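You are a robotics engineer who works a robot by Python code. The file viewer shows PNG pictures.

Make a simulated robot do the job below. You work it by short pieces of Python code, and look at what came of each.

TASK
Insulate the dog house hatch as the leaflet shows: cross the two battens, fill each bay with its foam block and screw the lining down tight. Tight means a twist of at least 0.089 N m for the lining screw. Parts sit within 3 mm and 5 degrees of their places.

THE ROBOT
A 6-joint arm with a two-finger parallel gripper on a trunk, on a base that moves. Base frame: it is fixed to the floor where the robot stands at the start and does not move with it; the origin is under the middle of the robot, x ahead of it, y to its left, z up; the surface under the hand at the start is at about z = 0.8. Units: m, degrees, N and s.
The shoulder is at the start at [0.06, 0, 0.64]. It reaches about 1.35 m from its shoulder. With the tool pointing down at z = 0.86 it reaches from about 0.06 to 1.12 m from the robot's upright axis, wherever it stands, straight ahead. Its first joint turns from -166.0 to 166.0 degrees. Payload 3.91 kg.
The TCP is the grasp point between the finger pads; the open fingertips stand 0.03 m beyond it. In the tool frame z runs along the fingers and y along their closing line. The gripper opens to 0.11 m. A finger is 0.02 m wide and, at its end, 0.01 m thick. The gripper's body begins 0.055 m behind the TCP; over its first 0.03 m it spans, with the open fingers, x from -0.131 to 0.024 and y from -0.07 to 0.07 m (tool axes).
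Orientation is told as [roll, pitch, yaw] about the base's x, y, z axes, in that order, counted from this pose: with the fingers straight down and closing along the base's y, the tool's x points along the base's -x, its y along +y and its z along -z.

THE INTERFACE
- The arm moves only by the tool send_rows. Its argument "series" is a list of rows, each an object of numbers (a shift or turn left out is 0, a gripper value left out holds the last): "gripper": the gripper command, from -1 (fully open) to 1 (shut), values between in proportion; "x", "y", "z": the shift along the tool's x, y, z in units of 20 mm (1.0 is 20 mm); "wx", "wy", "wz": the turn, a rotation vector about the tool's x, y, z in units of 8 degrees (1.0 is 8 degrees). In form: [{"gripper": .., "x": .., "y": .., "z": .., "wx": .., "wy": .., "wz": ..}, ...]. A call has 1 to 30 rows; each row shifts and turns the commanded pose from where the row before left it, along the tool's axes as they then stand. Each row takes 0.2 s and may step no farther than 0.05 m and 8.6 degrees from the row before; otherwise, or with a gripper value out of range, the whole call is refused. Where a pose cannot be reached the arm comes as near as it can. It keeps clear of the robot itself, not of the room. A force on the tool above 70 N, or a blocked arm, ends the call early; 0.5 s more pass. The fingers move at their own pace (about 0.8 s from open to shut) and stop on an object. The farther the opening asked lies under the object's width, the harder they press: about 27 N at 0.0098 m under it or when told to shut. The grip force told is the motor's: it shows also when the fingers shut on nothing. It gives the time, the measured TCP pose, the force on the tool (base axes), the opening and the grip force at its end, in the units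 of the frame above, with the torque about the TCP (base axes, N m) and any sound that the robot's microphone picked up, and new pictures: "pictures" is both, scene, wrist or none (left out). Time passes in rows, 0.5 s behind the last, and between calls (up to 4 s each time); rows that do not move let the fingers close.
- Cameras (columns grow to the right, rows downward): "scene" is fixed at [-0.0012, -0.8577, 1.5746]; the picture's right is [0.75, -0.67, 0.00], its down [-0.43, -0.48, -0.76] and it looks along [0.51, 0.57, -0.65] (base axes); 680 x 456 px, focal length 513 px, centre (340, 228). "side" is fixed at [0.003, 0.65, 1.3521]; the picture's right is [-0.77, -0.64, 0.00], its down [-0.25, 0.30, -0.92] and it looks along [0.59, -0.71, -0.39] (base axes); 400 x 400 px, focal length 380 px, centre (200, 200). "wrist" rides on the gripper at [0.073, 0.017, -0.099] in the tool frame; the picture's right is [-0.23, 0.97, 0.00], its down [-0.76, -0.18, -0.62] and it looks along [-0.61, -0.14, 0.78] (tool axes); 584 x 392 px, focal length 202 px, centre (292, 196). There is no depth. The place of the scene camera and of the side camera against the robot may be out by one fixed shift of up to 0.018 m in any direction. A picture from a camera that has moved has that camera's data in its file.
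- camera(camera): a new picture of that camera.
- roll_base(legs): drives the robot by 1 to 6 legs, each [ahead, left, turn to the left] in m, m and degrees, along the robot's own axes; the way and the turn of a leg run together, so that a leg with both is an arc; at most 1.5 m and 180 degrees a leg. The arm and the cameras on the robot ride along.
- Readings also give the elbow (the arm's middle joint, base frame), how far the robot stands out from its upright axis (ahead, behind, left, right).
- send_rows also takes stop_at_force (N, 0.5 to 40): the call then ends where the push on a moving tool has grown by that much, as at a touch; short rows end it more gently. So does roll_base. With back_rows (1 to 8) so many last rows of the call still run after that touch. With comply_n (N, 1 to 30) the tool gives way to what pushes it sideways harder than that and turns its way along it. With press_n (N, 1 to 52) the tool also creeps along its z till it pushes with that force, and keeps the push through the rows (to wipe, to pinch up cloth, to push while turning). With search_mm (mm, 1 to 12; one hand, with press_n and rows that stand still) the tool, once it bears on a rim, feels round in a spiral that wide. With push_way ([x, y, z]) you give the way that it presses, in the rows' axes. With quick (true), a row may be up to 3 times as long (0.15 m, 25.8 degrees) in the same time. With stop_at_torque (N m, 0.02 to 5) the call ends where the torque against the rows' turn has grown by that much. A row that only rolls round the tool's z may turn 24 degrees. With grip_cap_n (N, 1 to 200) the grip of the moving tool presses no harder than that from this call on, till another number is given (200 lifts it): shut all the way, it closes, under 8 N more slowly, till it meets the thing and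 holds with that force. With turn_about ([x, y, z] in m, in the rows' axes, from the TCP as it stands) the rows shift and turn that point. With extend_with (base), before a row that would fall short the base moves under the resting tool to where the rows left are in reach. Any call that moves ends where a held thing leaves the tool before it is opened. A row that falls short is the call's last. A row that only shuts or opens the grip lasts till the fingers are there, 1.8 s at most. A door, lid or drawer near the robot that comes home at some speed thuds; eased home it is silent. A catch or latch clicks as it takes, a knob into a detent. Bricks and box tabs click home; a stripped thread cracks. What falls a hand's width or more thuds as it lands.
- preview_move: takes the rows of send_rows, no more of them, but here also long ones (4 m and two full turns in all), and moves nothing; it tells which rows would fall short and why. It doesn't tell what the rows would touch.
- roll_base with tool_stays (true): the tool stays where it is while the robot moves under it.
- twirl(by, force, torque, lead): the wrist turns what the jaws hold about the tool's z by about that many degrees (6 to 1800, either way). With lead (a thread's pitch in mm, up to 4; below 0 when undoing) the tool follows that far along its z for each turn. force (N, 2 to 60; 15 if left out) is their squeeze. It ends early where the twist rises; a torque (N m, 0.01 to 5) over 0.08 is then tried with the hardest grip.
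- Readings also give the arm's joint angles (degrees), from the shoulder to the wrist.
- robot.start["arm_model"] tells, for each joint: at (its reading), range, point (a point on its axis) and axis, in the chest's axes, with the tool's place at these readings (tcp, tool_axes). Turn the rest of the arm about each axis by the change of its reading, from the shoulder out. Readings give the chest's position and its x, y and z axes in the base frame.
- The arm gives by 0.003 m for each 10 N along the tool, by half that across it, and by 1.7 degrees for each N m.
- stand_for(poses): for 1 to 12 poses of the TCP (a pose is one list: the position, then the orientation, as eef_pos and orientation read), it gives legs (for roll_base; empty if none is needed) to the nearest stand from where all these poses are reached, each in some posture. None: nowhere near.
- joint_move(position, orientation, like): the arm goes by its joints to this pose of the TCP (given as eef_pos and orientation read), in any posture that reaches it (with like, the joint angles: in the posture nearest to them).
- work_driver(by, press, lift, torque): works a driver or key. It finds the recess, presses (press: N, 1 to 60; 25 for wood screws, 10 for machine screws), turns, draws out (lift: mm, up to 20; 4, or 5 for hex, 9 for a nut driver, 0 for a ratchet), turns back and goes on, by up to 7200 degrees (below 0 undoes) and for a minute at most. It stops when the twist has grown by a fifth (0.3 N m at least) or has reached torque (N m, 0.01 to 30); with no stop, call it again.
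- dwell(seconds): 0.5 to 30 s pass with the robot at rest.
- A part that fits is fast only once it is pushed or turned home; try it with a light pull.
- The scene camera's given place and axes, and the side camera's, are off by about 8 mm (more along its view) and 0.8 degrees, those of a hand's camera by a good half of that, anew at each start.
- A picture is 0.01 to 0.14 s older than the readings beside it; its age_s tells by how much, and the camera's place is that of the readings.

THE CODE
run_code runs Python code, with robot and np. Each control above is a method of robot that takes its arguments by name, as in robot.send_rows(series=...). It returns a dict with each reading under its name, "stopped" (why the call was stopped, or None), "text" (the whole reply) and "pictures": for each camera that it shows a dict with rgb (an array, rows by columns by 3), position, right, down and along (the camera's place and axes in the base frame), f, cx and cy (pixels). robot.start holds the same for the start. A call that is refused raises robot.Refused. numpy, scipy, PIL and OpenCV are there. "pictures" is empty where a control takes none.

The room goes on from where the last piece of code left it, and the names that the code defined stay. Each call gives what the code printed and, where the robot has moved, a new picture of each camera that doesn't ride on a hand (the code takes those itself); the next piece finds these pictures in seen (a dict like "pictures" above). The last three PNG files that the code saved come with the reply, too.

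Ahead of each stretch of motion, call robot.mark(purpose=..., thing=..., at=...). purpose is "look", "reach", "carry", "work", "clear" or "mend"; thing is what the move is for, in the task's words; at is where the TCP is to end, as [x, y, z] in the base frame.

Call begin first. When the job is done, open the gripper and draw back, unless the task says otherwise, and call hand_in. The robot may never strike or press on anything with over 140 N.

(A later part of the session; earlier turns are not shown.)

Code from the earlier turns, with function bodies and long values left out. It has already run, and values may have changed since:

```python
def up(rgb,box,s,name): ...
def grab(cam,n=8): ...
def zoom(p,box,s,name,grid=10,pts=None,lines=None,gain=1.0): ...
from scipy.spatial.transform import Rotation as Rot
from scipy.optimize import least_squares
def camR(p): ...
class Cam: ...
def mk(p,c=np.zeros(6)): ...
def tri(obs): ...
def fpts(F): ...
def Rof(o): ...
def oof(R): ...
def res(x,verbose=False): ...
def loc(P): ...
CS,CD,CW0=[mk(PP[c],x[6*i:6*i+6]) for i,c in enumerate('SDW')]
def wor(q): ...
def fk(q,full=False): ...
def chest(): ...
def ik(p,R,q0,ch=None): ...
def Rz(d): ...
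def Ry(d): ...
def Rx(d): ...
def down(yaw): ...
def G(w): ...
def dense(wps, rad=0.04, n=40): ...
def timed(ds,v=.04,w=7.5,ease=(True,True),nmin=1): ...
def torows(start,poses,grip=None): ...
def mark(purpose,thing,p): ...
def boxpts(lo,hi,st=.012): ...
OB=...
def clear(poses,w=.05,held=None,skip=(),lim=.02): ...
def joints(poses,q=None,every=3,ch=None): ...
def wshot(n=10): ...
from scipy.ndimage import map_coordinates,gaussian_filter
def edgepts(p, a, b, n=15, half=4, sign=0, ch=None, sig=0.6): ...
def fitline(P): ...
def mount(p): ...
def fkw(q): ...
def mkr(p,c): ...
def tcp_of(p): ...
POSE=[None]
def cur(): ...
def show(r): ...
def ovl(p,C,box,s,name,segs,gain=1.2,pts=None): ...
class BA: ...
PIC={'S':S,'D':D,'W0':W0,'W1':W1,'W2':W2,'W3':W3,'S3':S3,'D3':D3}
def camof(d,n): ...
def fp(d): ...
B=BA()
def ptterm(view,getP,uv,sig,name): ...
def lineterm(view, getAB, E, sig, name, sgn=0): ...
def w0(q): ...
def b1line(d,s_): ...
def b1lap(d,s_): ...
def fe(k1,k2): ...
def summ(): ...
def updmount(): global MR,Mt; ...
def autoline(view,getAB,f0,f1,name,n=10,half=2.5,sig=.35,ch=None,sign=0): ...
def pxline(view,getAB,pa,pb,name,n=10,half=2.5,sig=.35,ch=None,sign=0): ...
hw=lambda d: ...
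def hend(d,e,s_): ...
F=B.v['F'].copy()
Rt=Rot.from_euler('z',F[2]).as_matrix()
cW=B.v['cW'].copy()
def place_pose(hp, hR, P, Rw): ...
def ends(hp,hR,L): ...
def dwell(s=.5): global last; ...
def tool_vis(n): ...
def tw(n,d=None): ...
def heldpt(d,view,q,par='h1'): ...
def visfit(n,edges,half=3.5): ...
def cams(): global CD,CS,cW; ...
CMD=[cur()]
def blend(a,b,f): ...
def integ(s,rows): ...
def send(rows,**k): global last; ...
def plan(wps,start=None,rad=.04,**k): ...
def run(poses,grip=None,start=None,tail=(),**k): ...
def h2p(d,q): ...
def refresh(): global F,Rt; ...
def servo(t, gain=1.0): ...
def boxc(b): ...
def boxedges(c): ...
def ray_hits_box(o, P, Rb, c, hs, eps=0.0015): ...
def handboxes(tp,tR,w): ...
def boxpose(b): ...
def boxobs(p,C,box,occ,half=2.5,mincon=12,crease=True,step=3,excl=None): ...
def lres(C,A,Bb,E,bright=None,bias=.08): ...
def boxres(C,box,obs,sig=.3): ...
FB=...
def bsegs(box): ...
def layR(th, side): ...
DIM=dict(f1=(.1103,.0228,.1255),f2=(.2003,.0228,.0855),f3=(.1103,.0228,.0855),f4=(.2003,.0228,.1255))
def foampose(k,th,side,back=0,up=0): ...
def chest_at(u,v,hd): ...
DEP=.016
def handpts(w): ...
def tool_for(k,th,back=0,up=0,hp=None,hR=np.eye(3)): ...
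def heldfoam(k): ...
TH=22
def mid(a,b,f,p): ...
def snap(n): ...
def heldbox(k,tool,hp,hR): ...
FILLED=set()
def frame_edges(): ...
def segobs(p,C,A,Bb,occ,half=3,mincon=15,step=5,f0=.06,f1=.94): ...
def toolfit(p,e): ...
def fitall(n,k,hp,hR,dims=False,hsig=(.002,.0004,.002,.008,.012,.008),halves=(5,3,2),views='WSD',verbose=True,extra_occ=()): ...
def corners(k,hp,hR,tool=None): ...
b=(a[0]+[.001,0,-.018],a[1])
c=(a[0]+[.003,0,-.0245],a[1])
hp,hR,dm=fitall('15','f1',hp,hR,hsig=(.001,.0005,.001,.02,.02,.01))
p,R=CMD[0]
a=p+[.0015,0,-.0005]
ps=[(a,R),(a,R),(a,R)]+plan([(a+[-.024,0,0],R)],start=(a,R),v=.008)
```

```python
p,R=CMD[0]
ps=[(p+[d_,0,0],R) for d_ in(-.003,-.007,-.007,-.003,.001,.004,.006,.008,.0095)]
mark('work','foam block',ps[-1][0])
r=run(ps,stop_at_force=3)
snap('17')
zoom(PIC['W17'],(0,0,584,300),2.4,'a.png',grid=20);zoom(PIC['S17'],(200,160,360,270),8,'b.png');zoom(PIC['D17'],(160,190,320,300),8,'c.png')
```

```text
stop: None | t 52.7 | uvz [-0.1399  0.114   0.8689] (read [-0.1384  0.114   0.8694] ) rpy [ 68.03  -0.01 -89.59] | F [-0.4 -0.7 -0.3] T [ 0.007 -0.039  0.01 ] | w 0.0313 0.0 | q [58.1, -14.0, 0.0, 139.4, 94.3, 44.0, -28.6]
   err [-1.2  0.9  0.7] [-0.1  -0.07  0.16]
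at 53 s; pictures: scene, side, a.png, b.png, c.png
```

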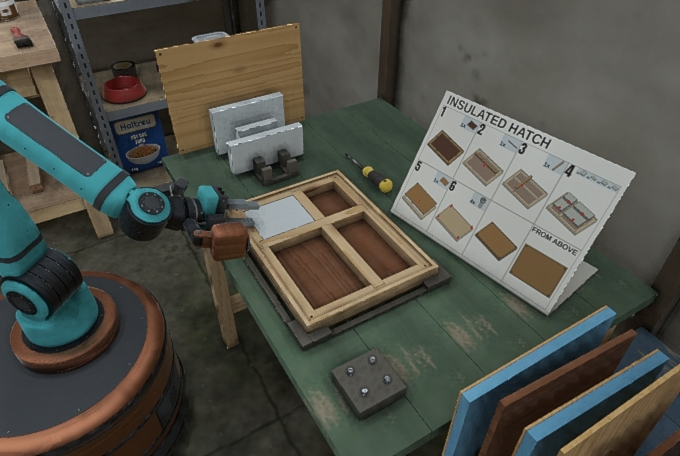

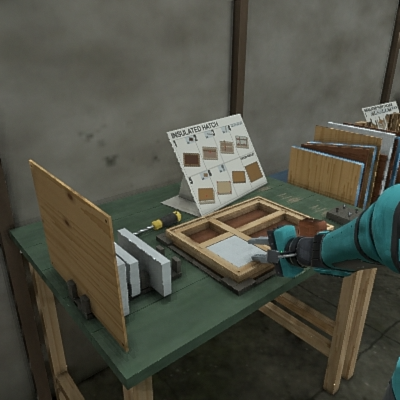

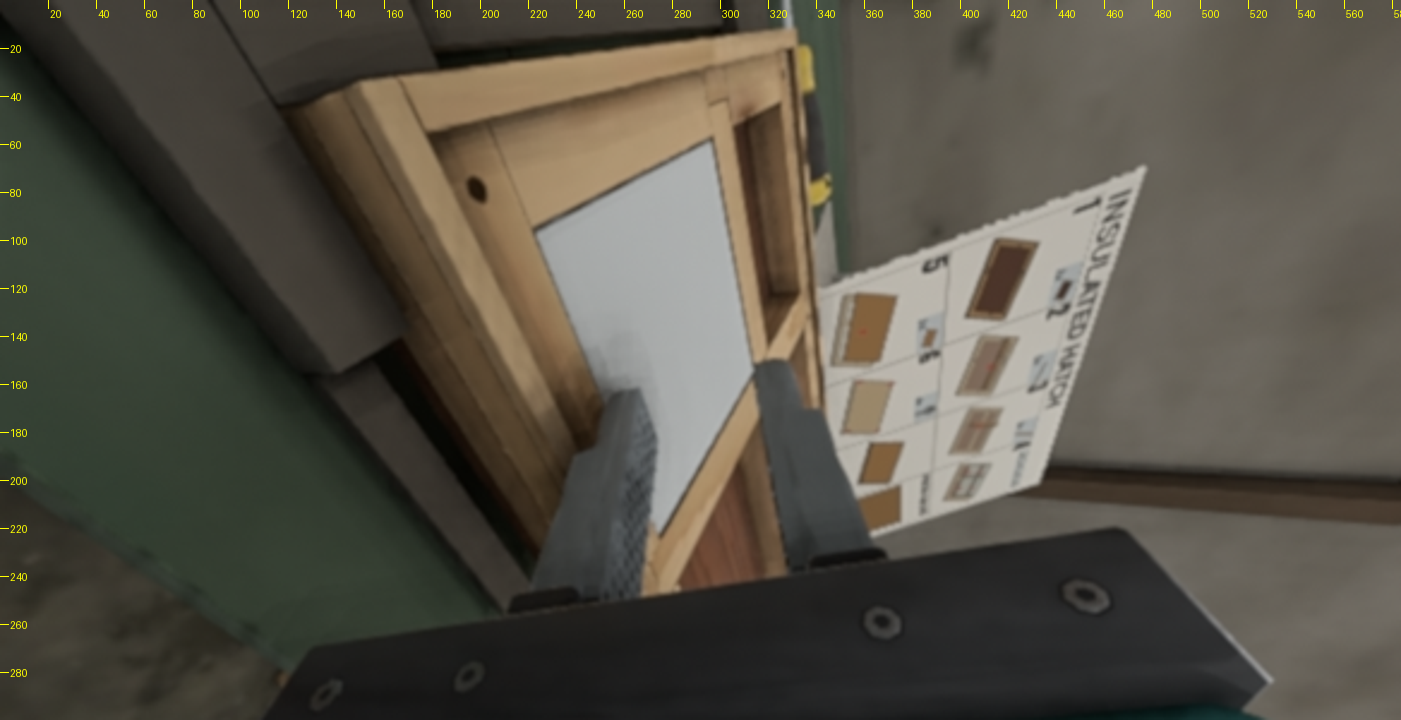

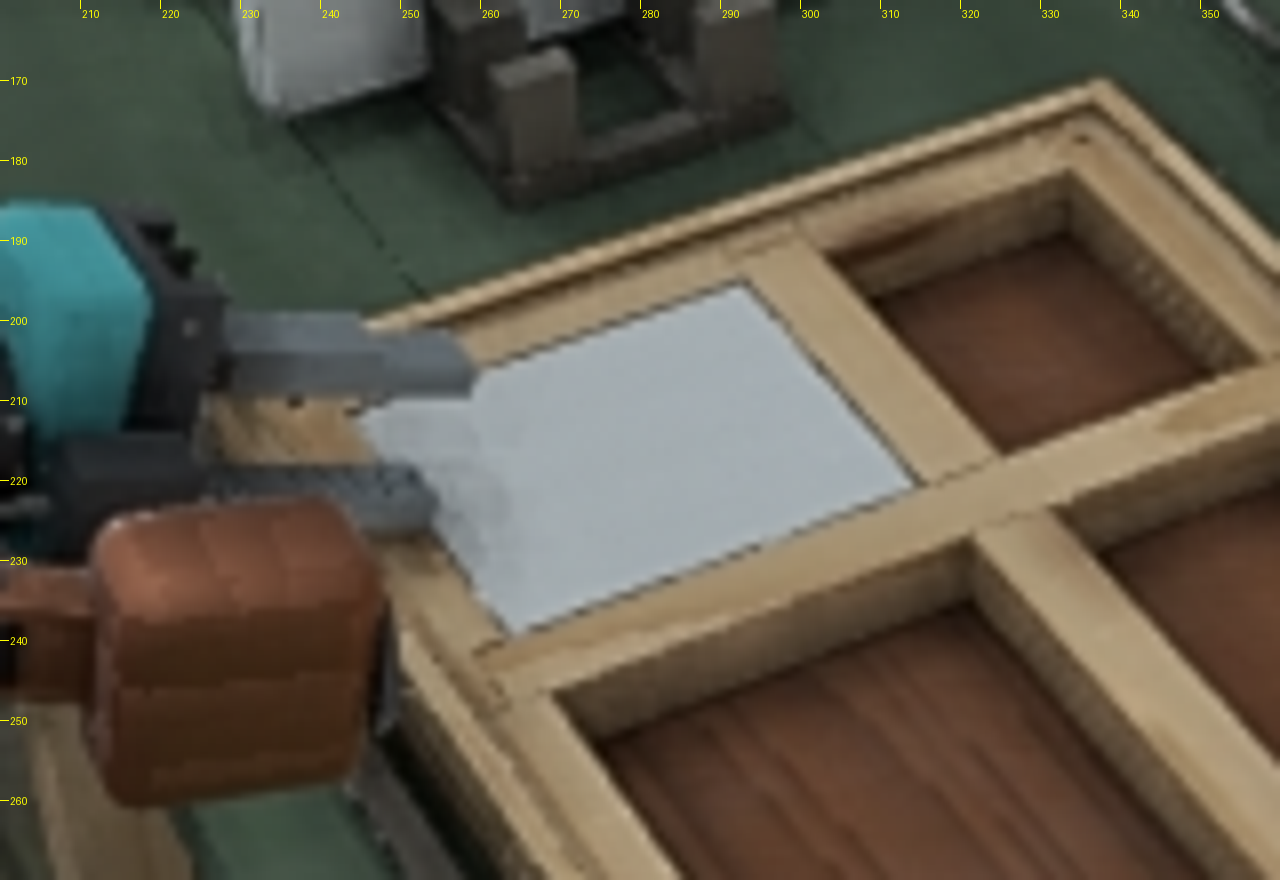

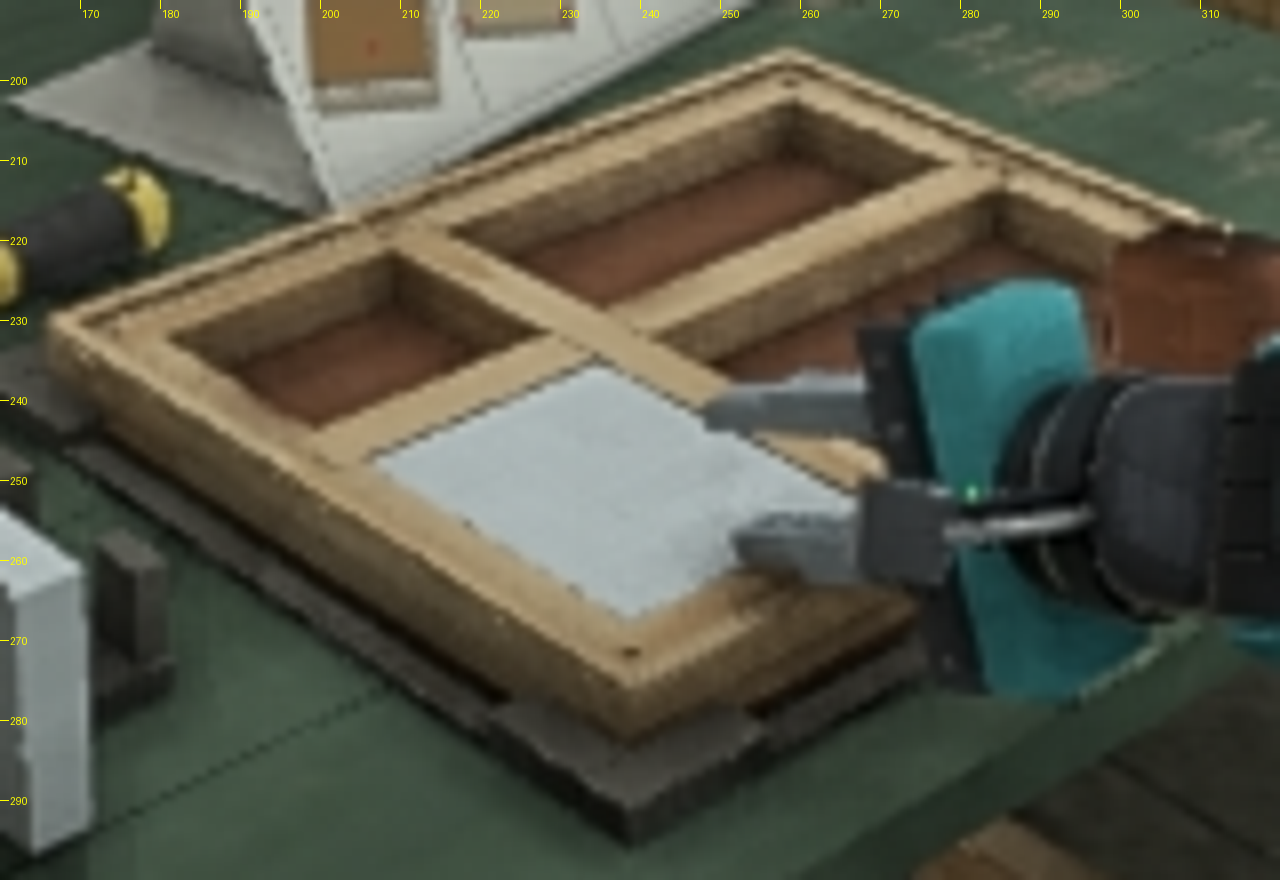

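```python
FILLED.add('f1');OB['in1']=((-.12,.057,.8),(.008,.17,.8285))
def fetch(k,R=None,z0=.035,w=.042,dv=0):
    p,R0_=CMD[0];b=FB[k];R=down(0) if R is None else R
    top=np.array([b[0],b[1]-b[7]*b[5]+dv,b[2]+b[5]]);g=(top-R[:,2]*(.03-DEP),R)
    s=CMD[0];pre=(g[0]+[0,0,z0],R)
    ps=plan([mid(s,g,.08,p+[-.003,0,.04]),mid(s,g,.7,(-.01,g[0][1]-.1,max(g[0][2]+.06,.99))),mid(s,g,1,g[0]+[0,-.005,.07]),pre],rad=.04)
    clear(ps+plan([g],start=pre),w);joints(ps,every=0);return ps,g
ps,g=fetch('f2')
mark('reach','foam block',g[0])
r=run(ps,grip=G(.042))
r=run(plan([servo(g,.5)],v=.02),tail=[dict(gripper=1.0)],grip_cap_n=14)
W=wshot();zoom(W,(120,0,480,270),3,'a.png',grid=20)
OB.pop('f2')
def swing(k,th):
    p,R=CMD[0];hov=tool_for(k,th,.004,.036);a=(p+[0,0,.072],R)
    ps=plan([a,mid(a,hov,.3,(.0,p[1]-.08,max(p[2]+.075,1.0))),mid(a,hov,.92,hov[0]+[0,.01,.045]),hov],rad=.028)
    clear(ps,.023,heldfoam(k));joints(ps,every=0);return ps
TH=30;ps=swing('f2',TH)
```

```text
20 rows; near: {('tip', 'wN'): (0.0108, 0), ('tip', 'rN'): (0.0119, 0), ('tip', 'in1'): (0.0122, 0), ('fing', 'wN'): (0.0165, 0), ('fing', 'rN'): (0.0116, 0), ('tip', 'f2'): (0.008, 18), ('tip', 'f3'): (0.0095, 18), ('fing', 'f3'): (0.0108, 19), ('fing', 'f2'): (0.0129, 19)}
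max step 8.6
stop: None | t 56.7 | uvz [0.0264 0.3523 0.9459] (read [0.0268 0.3528 0.9457] ) rpy [0.06 0.1  0.04] | F [-0.5 -0.4  0.4] T [ 0.004 -0.02   0.01 ] | w 0.0422 0.1 | q [13.8, 1.5, 0.0, 101.4, 0.0, 77.0, -3.4]
   err [ 1.3 -0.7 -0.2] [0.06 0.1  0.04]
stop: None | t 59.1 | uvz [0.0258 0.3543 0.911 ] (read [0.0255 0.3538 0.9113] ) rpy [0.18 0.24 0.02] | F [ 0.5 -0.2  0.2] T [-0.01  -0.002  0.   ] | w 0.0223 12.6 | q [13.7, 2.1, 0.0, 104.5, 0.0, 73.5, -3.4]
   err [ 1.1  1.1 -0.1] [0.2  0.28 0.03]
18 rows; near: {('tip', 'f3'): (0.0184, 0), ('held', 'rack'): (0.014, 0), ('held', 'post1'): (0.0022, 0), ('held', 'post2'): (0.001, 0), ('held', 'wF'): (0.0195, 17), ('held', 'wR'): (0.0072, 17), ('held', 'bs'): (0.0121, 17)}
max step 6.7
at 59 s; pictures: scene, side, a.png
```

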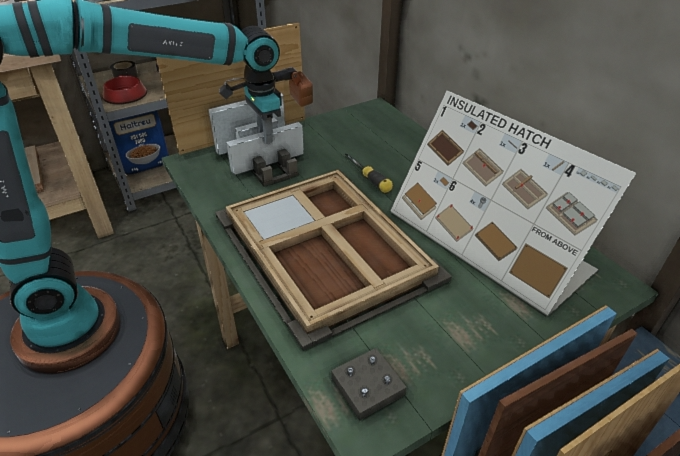

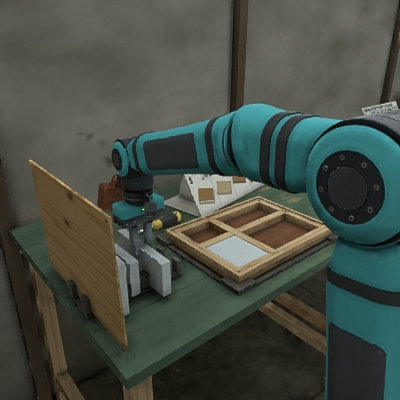

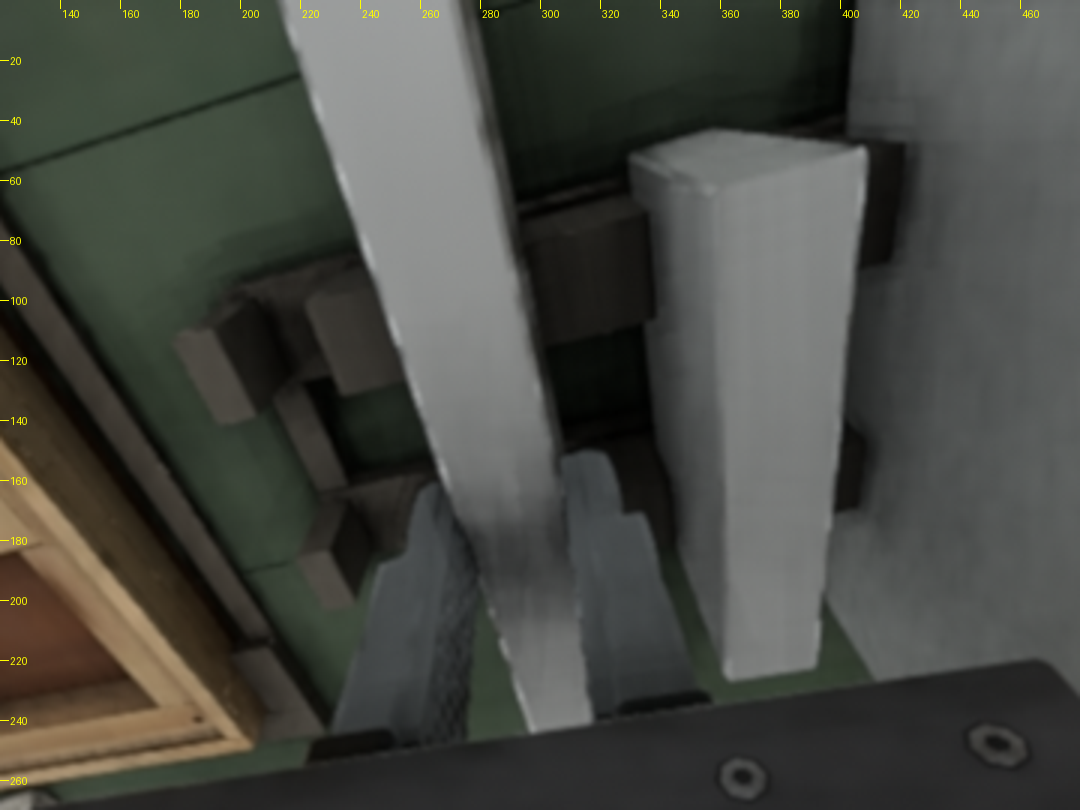

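```python
k='f2'
mark('carry','foam block',tool_for(k,TH)[0])
r=run(ps)
snap('18');hp=np.array([0,0,DIM[k][2]/2-DEP+.03]);hR=np.eye(3)
hp,hR,dm=fitall('18',k,hp,hR,dims=True);print(cur()[0],oof(cur()[1]));corners(k,hp,hR)
sg=bsegs(heldbox(k,cur(),hp,hR));C=mk(PIC['W18'],cW+PIC['W18']['e'])
def front(segs,C): return [s for s in segs if min((s[0]-C.t)@C.R[:,2],(s[1]-C.t)@C.R[:,2])>.02]
ovl(PIC['W18'],C,(0,0,584,300),2.4,'a.png',front(sg+[e[:2] for e in frame_edges()],C),1.0);ovl(PIC['S18'],CS,(280,170,450,300),7.5,'b.png',sg,1.0)
```

```text
stop: None | t 63.9 | uvz [ 0.0238 -0.0694  0.9014] (read [ 0.0258 -0.0676  0.9012] ) rpy [ 60.02  -0.1  -90.05] | F [ 0.1 -0.1 -0.7] T [ 0.035 -0.024 -0.04 ] | w 0.0223 12.1 | q [57.3, 7.1, 0.0, 110.9, 75.7, 40.8, -9.6]
   err [-0.4 -1.1  1. ] [-0.1  -0.02 -0.05]
frame edges [('f23', 32, 0.2), ('f41', 37, 0.1), ('f42', 10, 0.0)]
box rms [0.46, 0.45, 1.08] e [-0.0001  0.0001 -0.001  -0.0003 -0.0001  0.0017] h [ 0.0012  0.     -0.0011  0.0299  0.0027 -0.0032] dims [0.204  0.0239 0.0855] [0.0024 0.0003 0.0008]
[ 0.023  -0.0688  0.9018] [ 60.0658  -0.0475 -90.1168]
far-top [array([ 0.1138, -0.1678,  0.8616]), array([0.1134, 0.0325, 0.8611])]
far-bot [array([ 0.1019, -0.1679,  0.8422]), array([0.1015, 0.0324, 0.8417])]
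near-bot [array([ 0.0291, -0.168 ,  0.887 ]), array([0.0287, 0.0323, 0.8866])]
at 64 s; pictures: scene, side, a.png, b.png
```

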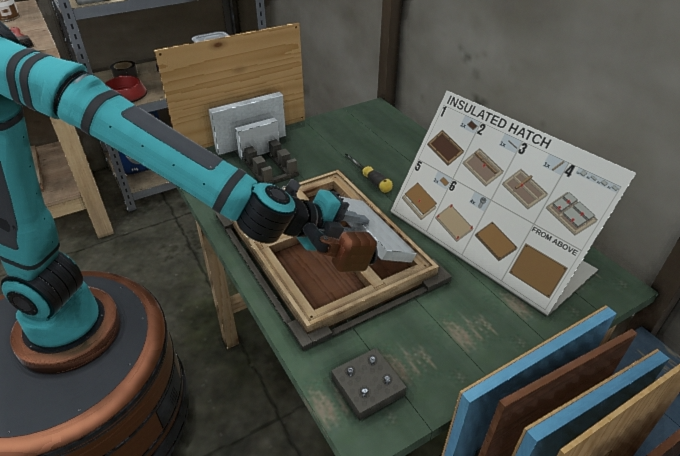

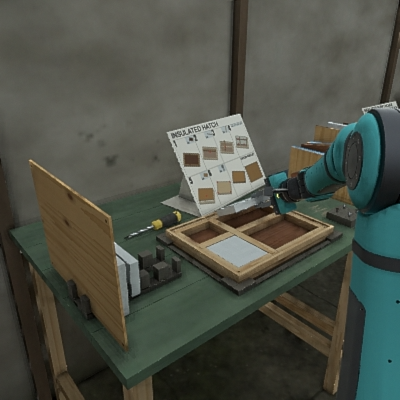

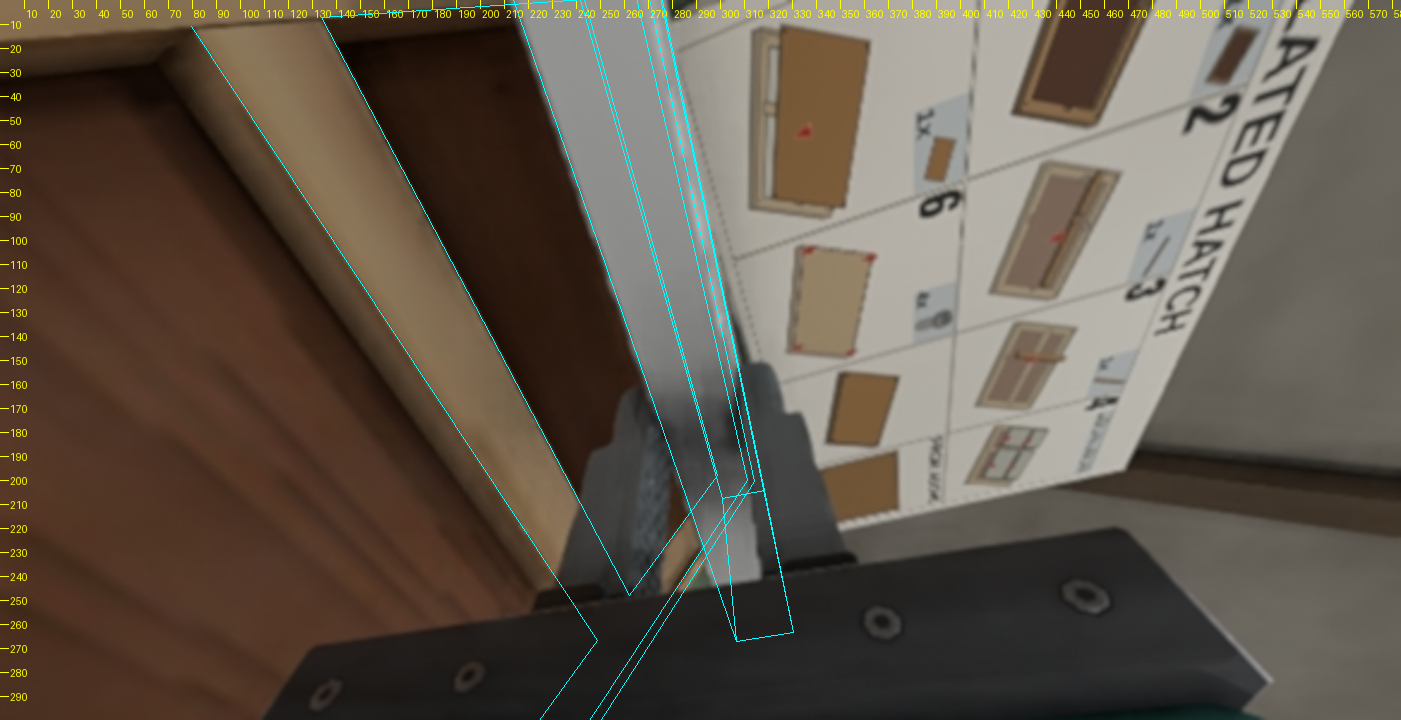

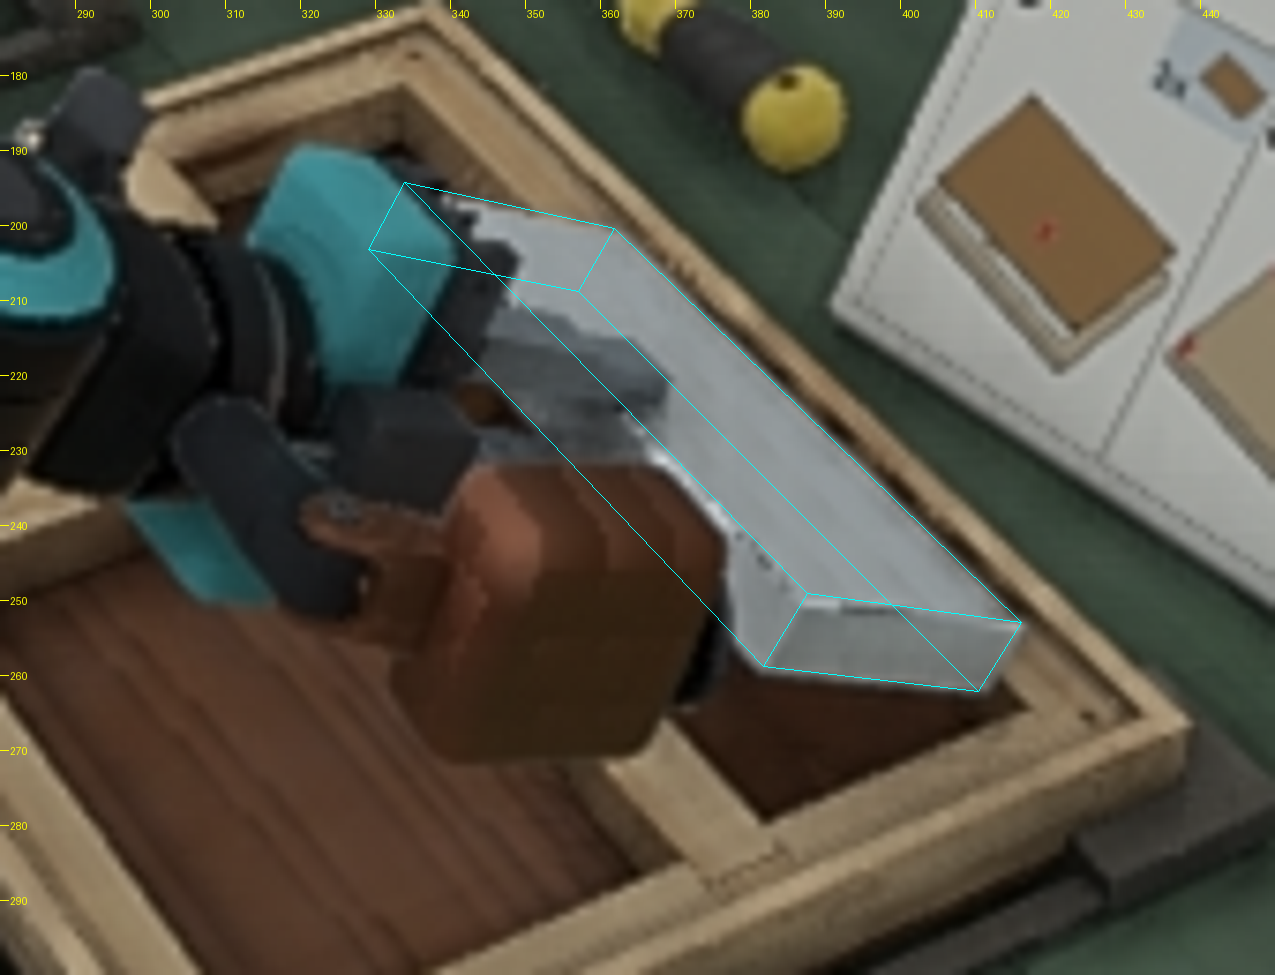

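```python
DIM['f2']=(.2003,.0228,.0853)
hp=np.array([.0005,0,DIM[k][2]/2-DEP+.03]);hR=np.eye(3)
hp,hR,dm=fitall('18',k,hp,hR,hsig=(.001,.0004,.001,.008,.008,.008),halves=(4,2.5,2));print(cur()[0],oof(cur()[1]));corners(k,hp,hR)
sg=bsegs(heldbox(k,cur(),hp,hR))
ovl(PIC['S18'],CS,(340,185,440,285),12,'a.png',sg,1.0);ovl(PIC['D18'],CD,(200,175,300,235),13,'b.png',sg,1.2)
```

```text
frame edges [('f23', 32, 0.3), ('f41', 37, 0.2), ('f42', 10, -0.0)]
box rms [0.48, 0.42, 0.75] e [-0.0004 -0.0003 -0.0005 -0.0002 -0.0008  0.0019] h [-0.0003 -0.0002  0.0002  0.0099 -0.0043 -0.0029] dims [0.2003 0.0228 0.0853] [0. 0. 0.]
[ 0.0233 -0.0687  0.9012] [ 60.045   -0.0166 -90.1241]
far-top [array([ 0.1146, -0.169 ,  0.8612]), array([0.1155, 0.0313, 0.8602])]
far-bot [array([ 0.103 , -0.1691,  0.8416]), array([0.1039, 0.0312, 0.8406])]
near-bot [array([ 0.0295, -0.1685,  0.8849]), array([0.0304, 0.0318, 0.8839])]
at 64 s; pictures: a.png, b.png
```

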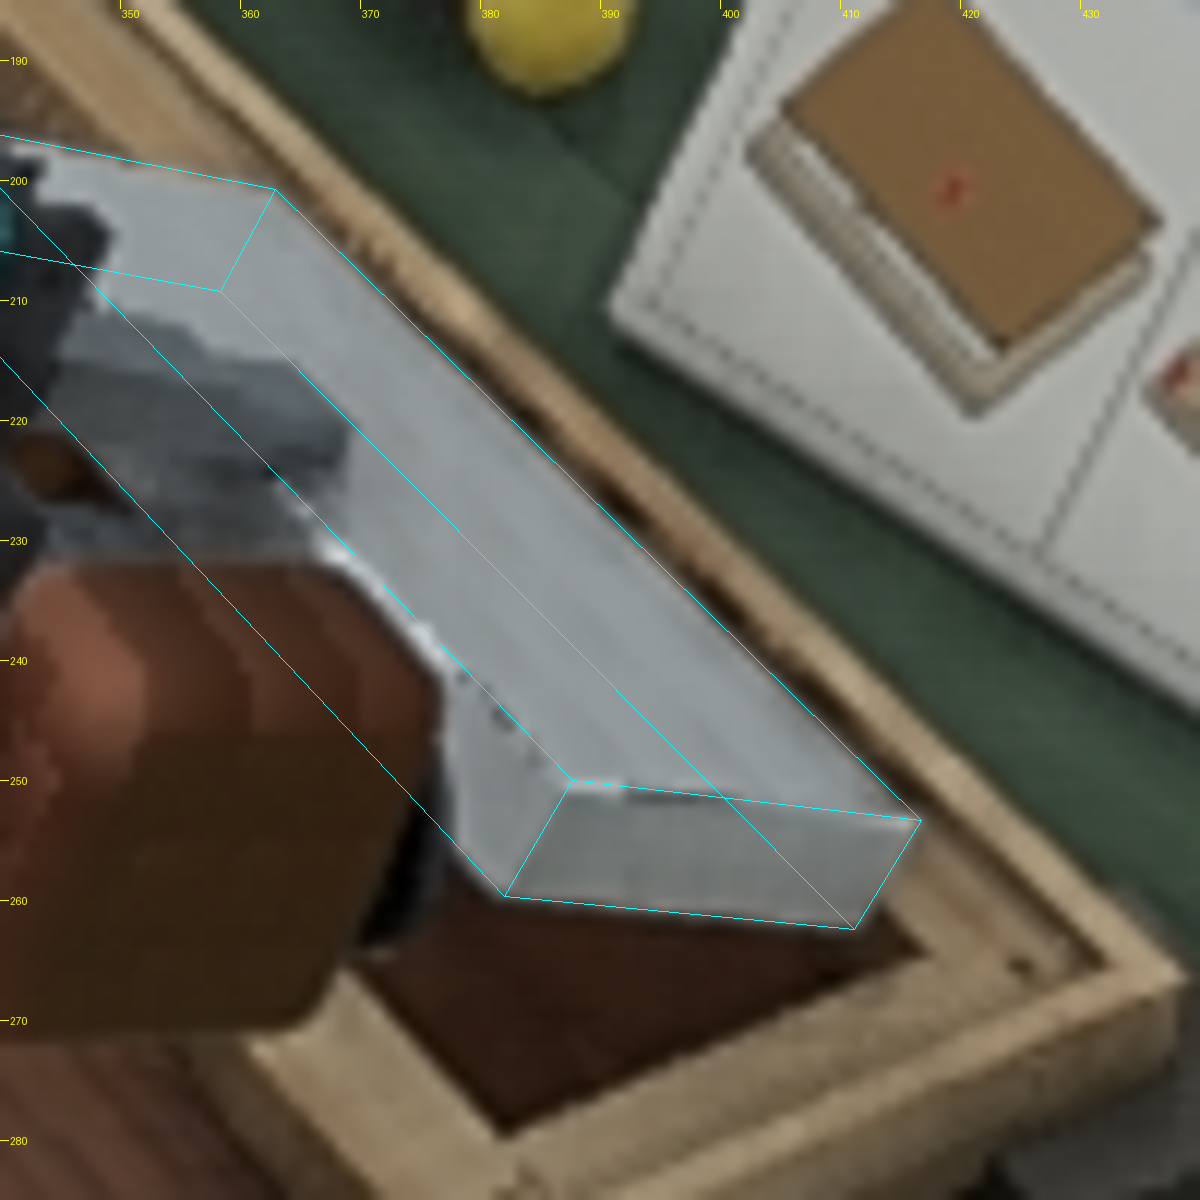

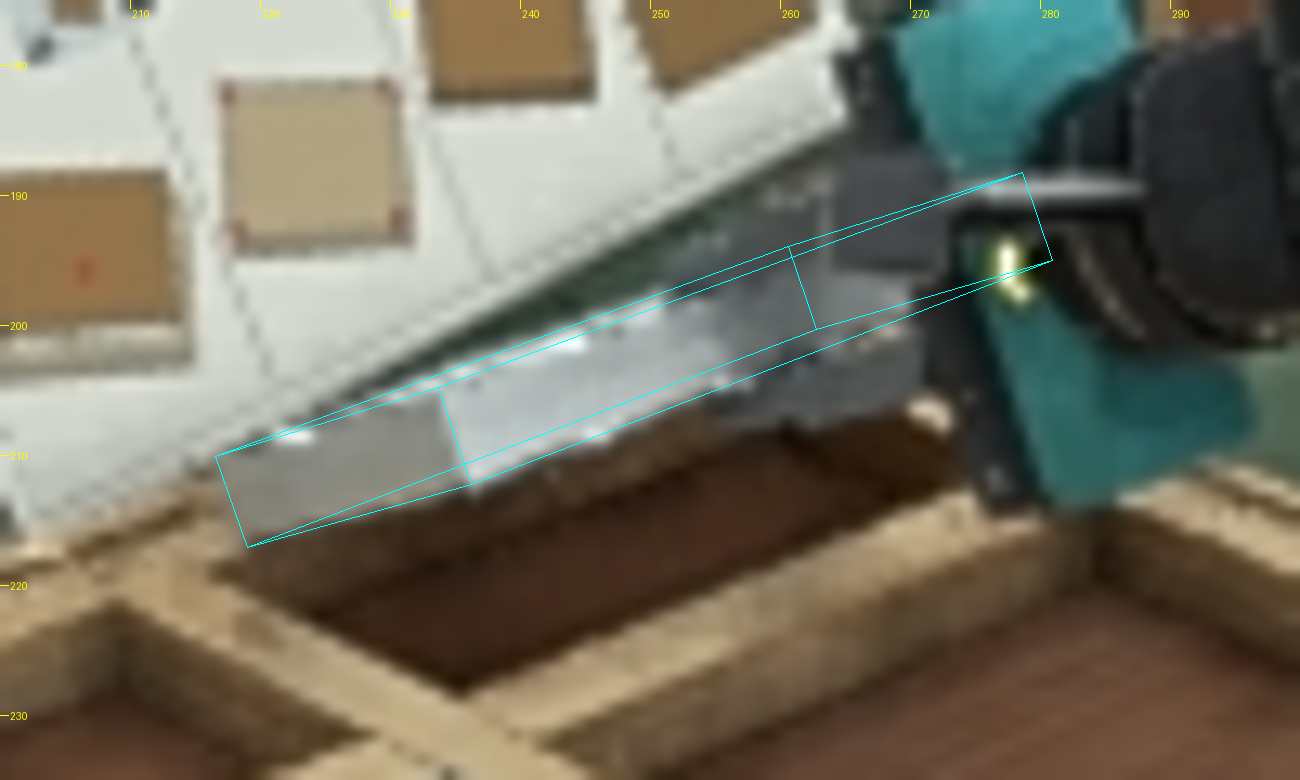

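```python
def lower(k,th,n):
    global hp,hR
    a=servo(tool_for(k,th,.004,.026,hp,hR),.6)
    b=(a[0]+[.001,0,-.018],a[1]);c=(a[0]+[.004,0,-.0248],a[1])
    r=run(plan([a,b,c],v=.008,rad=.004),stop_at_force=3)
    snap(n);hp_,hR_,dm=fitall(n,k,hp,hR,hsig=(.0005,.0003,.0005,.01,.01,.005),halves=(3,2));corners(k,hp_,hR_)
lower(k,TH,'19')
zoom(PIC['W19'],(0,0,584,300),2.4,'a.png',grid=20);zoom(PIC['S19'],(290,180,450,300),8,'b.png')
```

```text
stop: None | t 65.8 | uvz [ 0.0286 -0.0683  0.8656] (read [ 0.0285 -0.0677  0.8657] ) rpy [ 60.72   0.18 -90.09] | F [ 0.9 -0.5  0.2] T [-0.008 -0.012 -0.02 ] | w 0.0223 12.2 | q [57.1, 8.8, 0.0, 113.0, 81.2, 40.1, -15.8]
   err [0.2 0.5 0.6] [-0.08 -0.18 -0.29]
frame edges [('f21', 26, 0.2), ('f23', 28, 0.5), ('f41', 30, 0.1), ('o1', 10, -0.2), ('r1', 24, -0.2)]
box rms [0.37, 0.76, 1.07] e [-0.      0.0002 -0.0018 -0.0018 -0.0051  0.0002] h [ 0.      0.     -0.0003 -0.0014  0.0013  0.0009] dims [0.2003 0.0228 0.0853] [0. 0. 0.]
far-top [array([ 0.1181, -0.1675,  0.8262]), array([0.1192, 0.0328, 0.8267])]
far-bot [array([ 0.1067, -0.1674,  0.8065]), array([0.1078, 0.0329, 0.807 ])]
near-bot [array([ 0.0328, -0.1671,  0.8492]), array([0.034 , 0.0332, 0.8496])]
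at 66 s; pictures: scene, side, a.png, b.png
```

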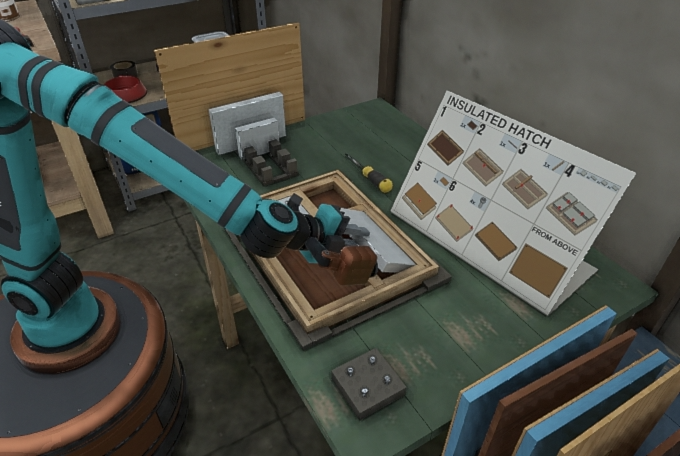

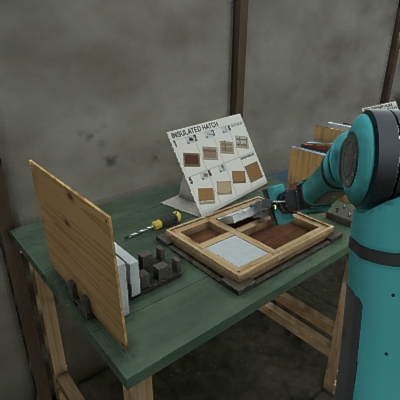

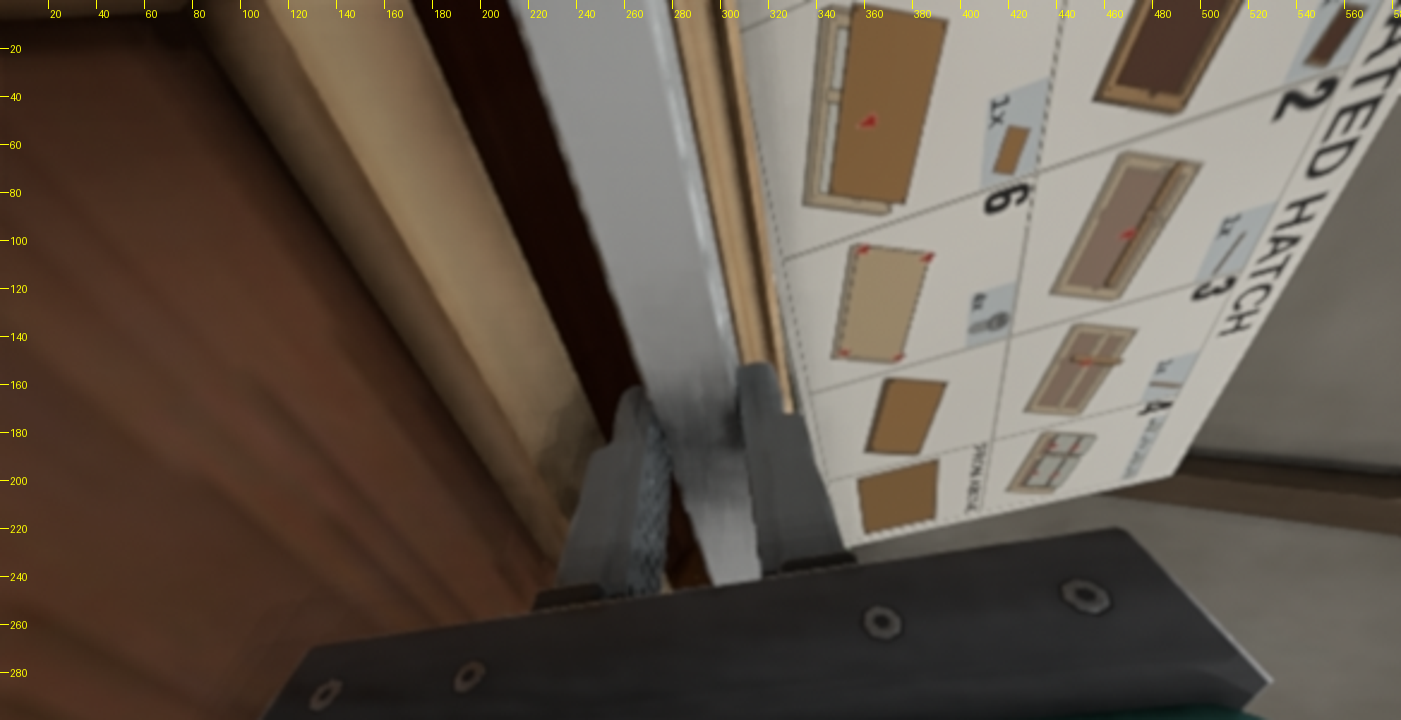

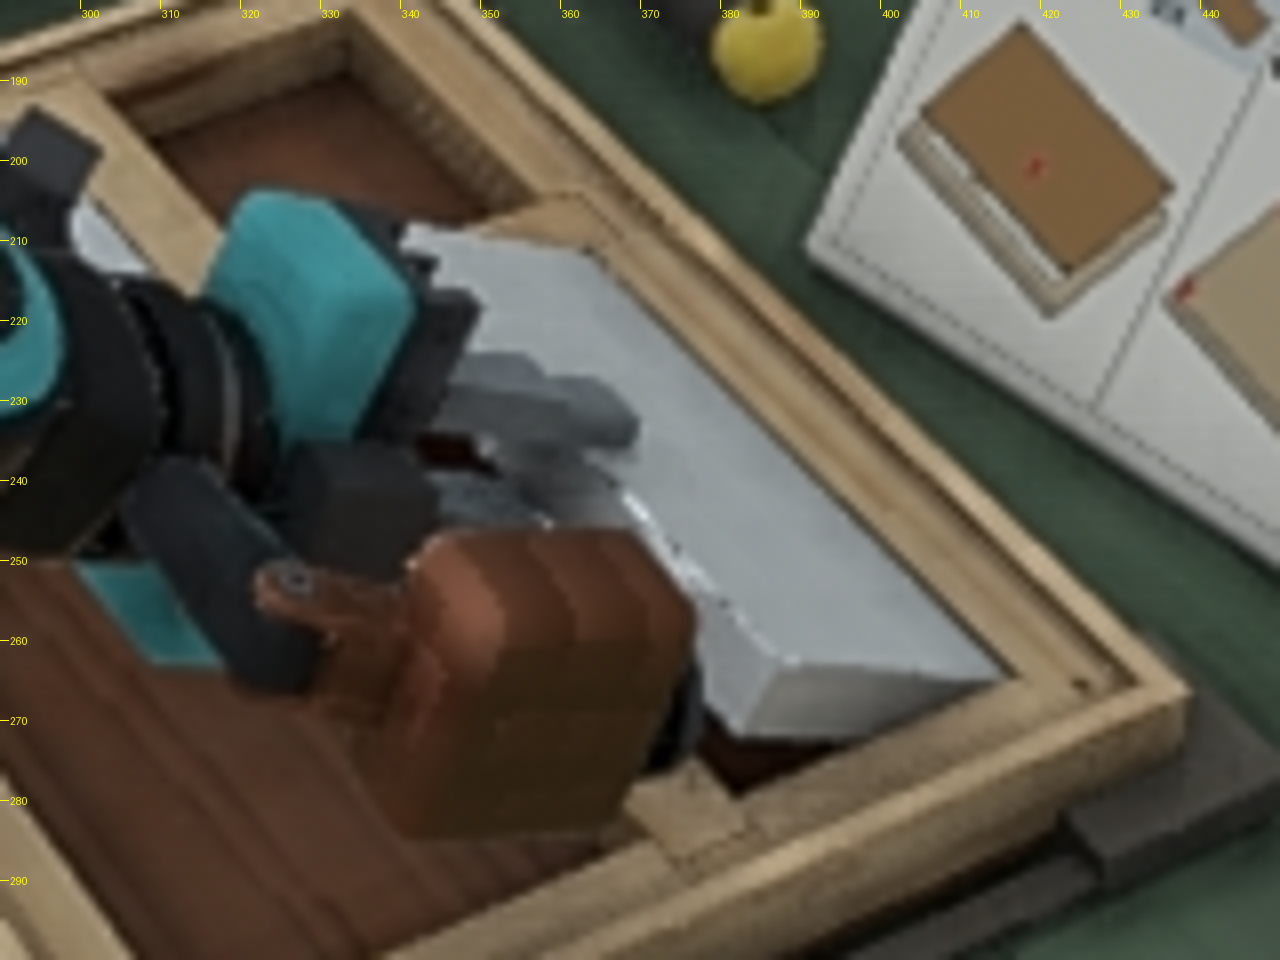

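```python
def release(k,wall,back,w=.030,fwd=.001):
    p,R=cur();c,C=CMD[0];off=c-p
    tipU=p+.03*R[:,2]-w/2*R[:,1];tipL=tipU-.0105*R[:,1]
    dz=F[3]+.0035-tipL[2];tr=np.arcsin(.024/DIM[k][2])
    a=c+[-max(dz,0)/np.tan(np.arcsin(-R[2,2])),0,max(dz,0)]
    b=c+[wall-back-tipU[0],0,dz];e=c+[wall+(tipU[2]+dz-F[3])*np.tan(tr)+fwd-tipU[0],0,dz]
    print('tipU',tipU,'dz',dz,'back',b-c,'nudge',e-c)
    ps=[(c,C)]*2+plan([(a,C),(b,C)] if dz>.001 else [(b,C)],v=.009,rad=.003)+[(b,C)]
    mark('clear','foam block',b)
    r=run(ps,grip=G(w))
    mark('work','foam block',e)
    return run(plan([(e,C)],v=.004,ease=(False,True)),stop_at_force=3)
r=release(k,.032,.016)
snap('20')
zoom(PIC['W20'],(0,0,584,300),2.4,'a.png',grid=20);zoom(PIC['S20'],(290,180,450,300),8,'b.png');zoom(PIC['D20'],(190,180,310,250),10,'c.png')
```

```text
tipU [ 0.0456 -0.0673  0.8381] dz 0.0032515923307309125 back [-0.0296  0.      0.0033] nudge [-0.0089  0.      0.0033]
stop: None | t 68.0 | uvz [-0.0007 -0.0681  0.8685] (read [ 0.0003 -0.0677  0.8691] ) rpy [ 60.68   0.16 -90.08] | F [0.2 0.1 0. ] T [0. 0. 0.] | w 0.0304 0.0 | q [59.1, 7.0, 0.0, 115.0, 80.5, 41.8, -16.3]
   err [0.5 0.4 0.1] [-0.08 -0.08 -0.2 ]
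stop: stopped in row 7: the force on the tool changed by as much as was asked; the commanded pose now lies on the row's line, as far along as the tool got | t 70.0 | uvz [ 0.0165 -0.0671  0.869 ] (read [ 0.0185 -0.067   0.8692] ) rpy [ 60.68   0.18 -90.2 ] | F [ 0.5  0.3 -0.3] T [0. 0. 0.] | w 0.0304 0.1 | q [57.9, 7.9, 0.0, 113.7, 80.5, 40.8, -15.5]
   > stopped in row 7: the force on the tool changed by as much as was asked; the commanded pose now lies on the row's line, as far along as the tool got
at 70 s; pictures: scene, side, a.png, b.png, c.png
```

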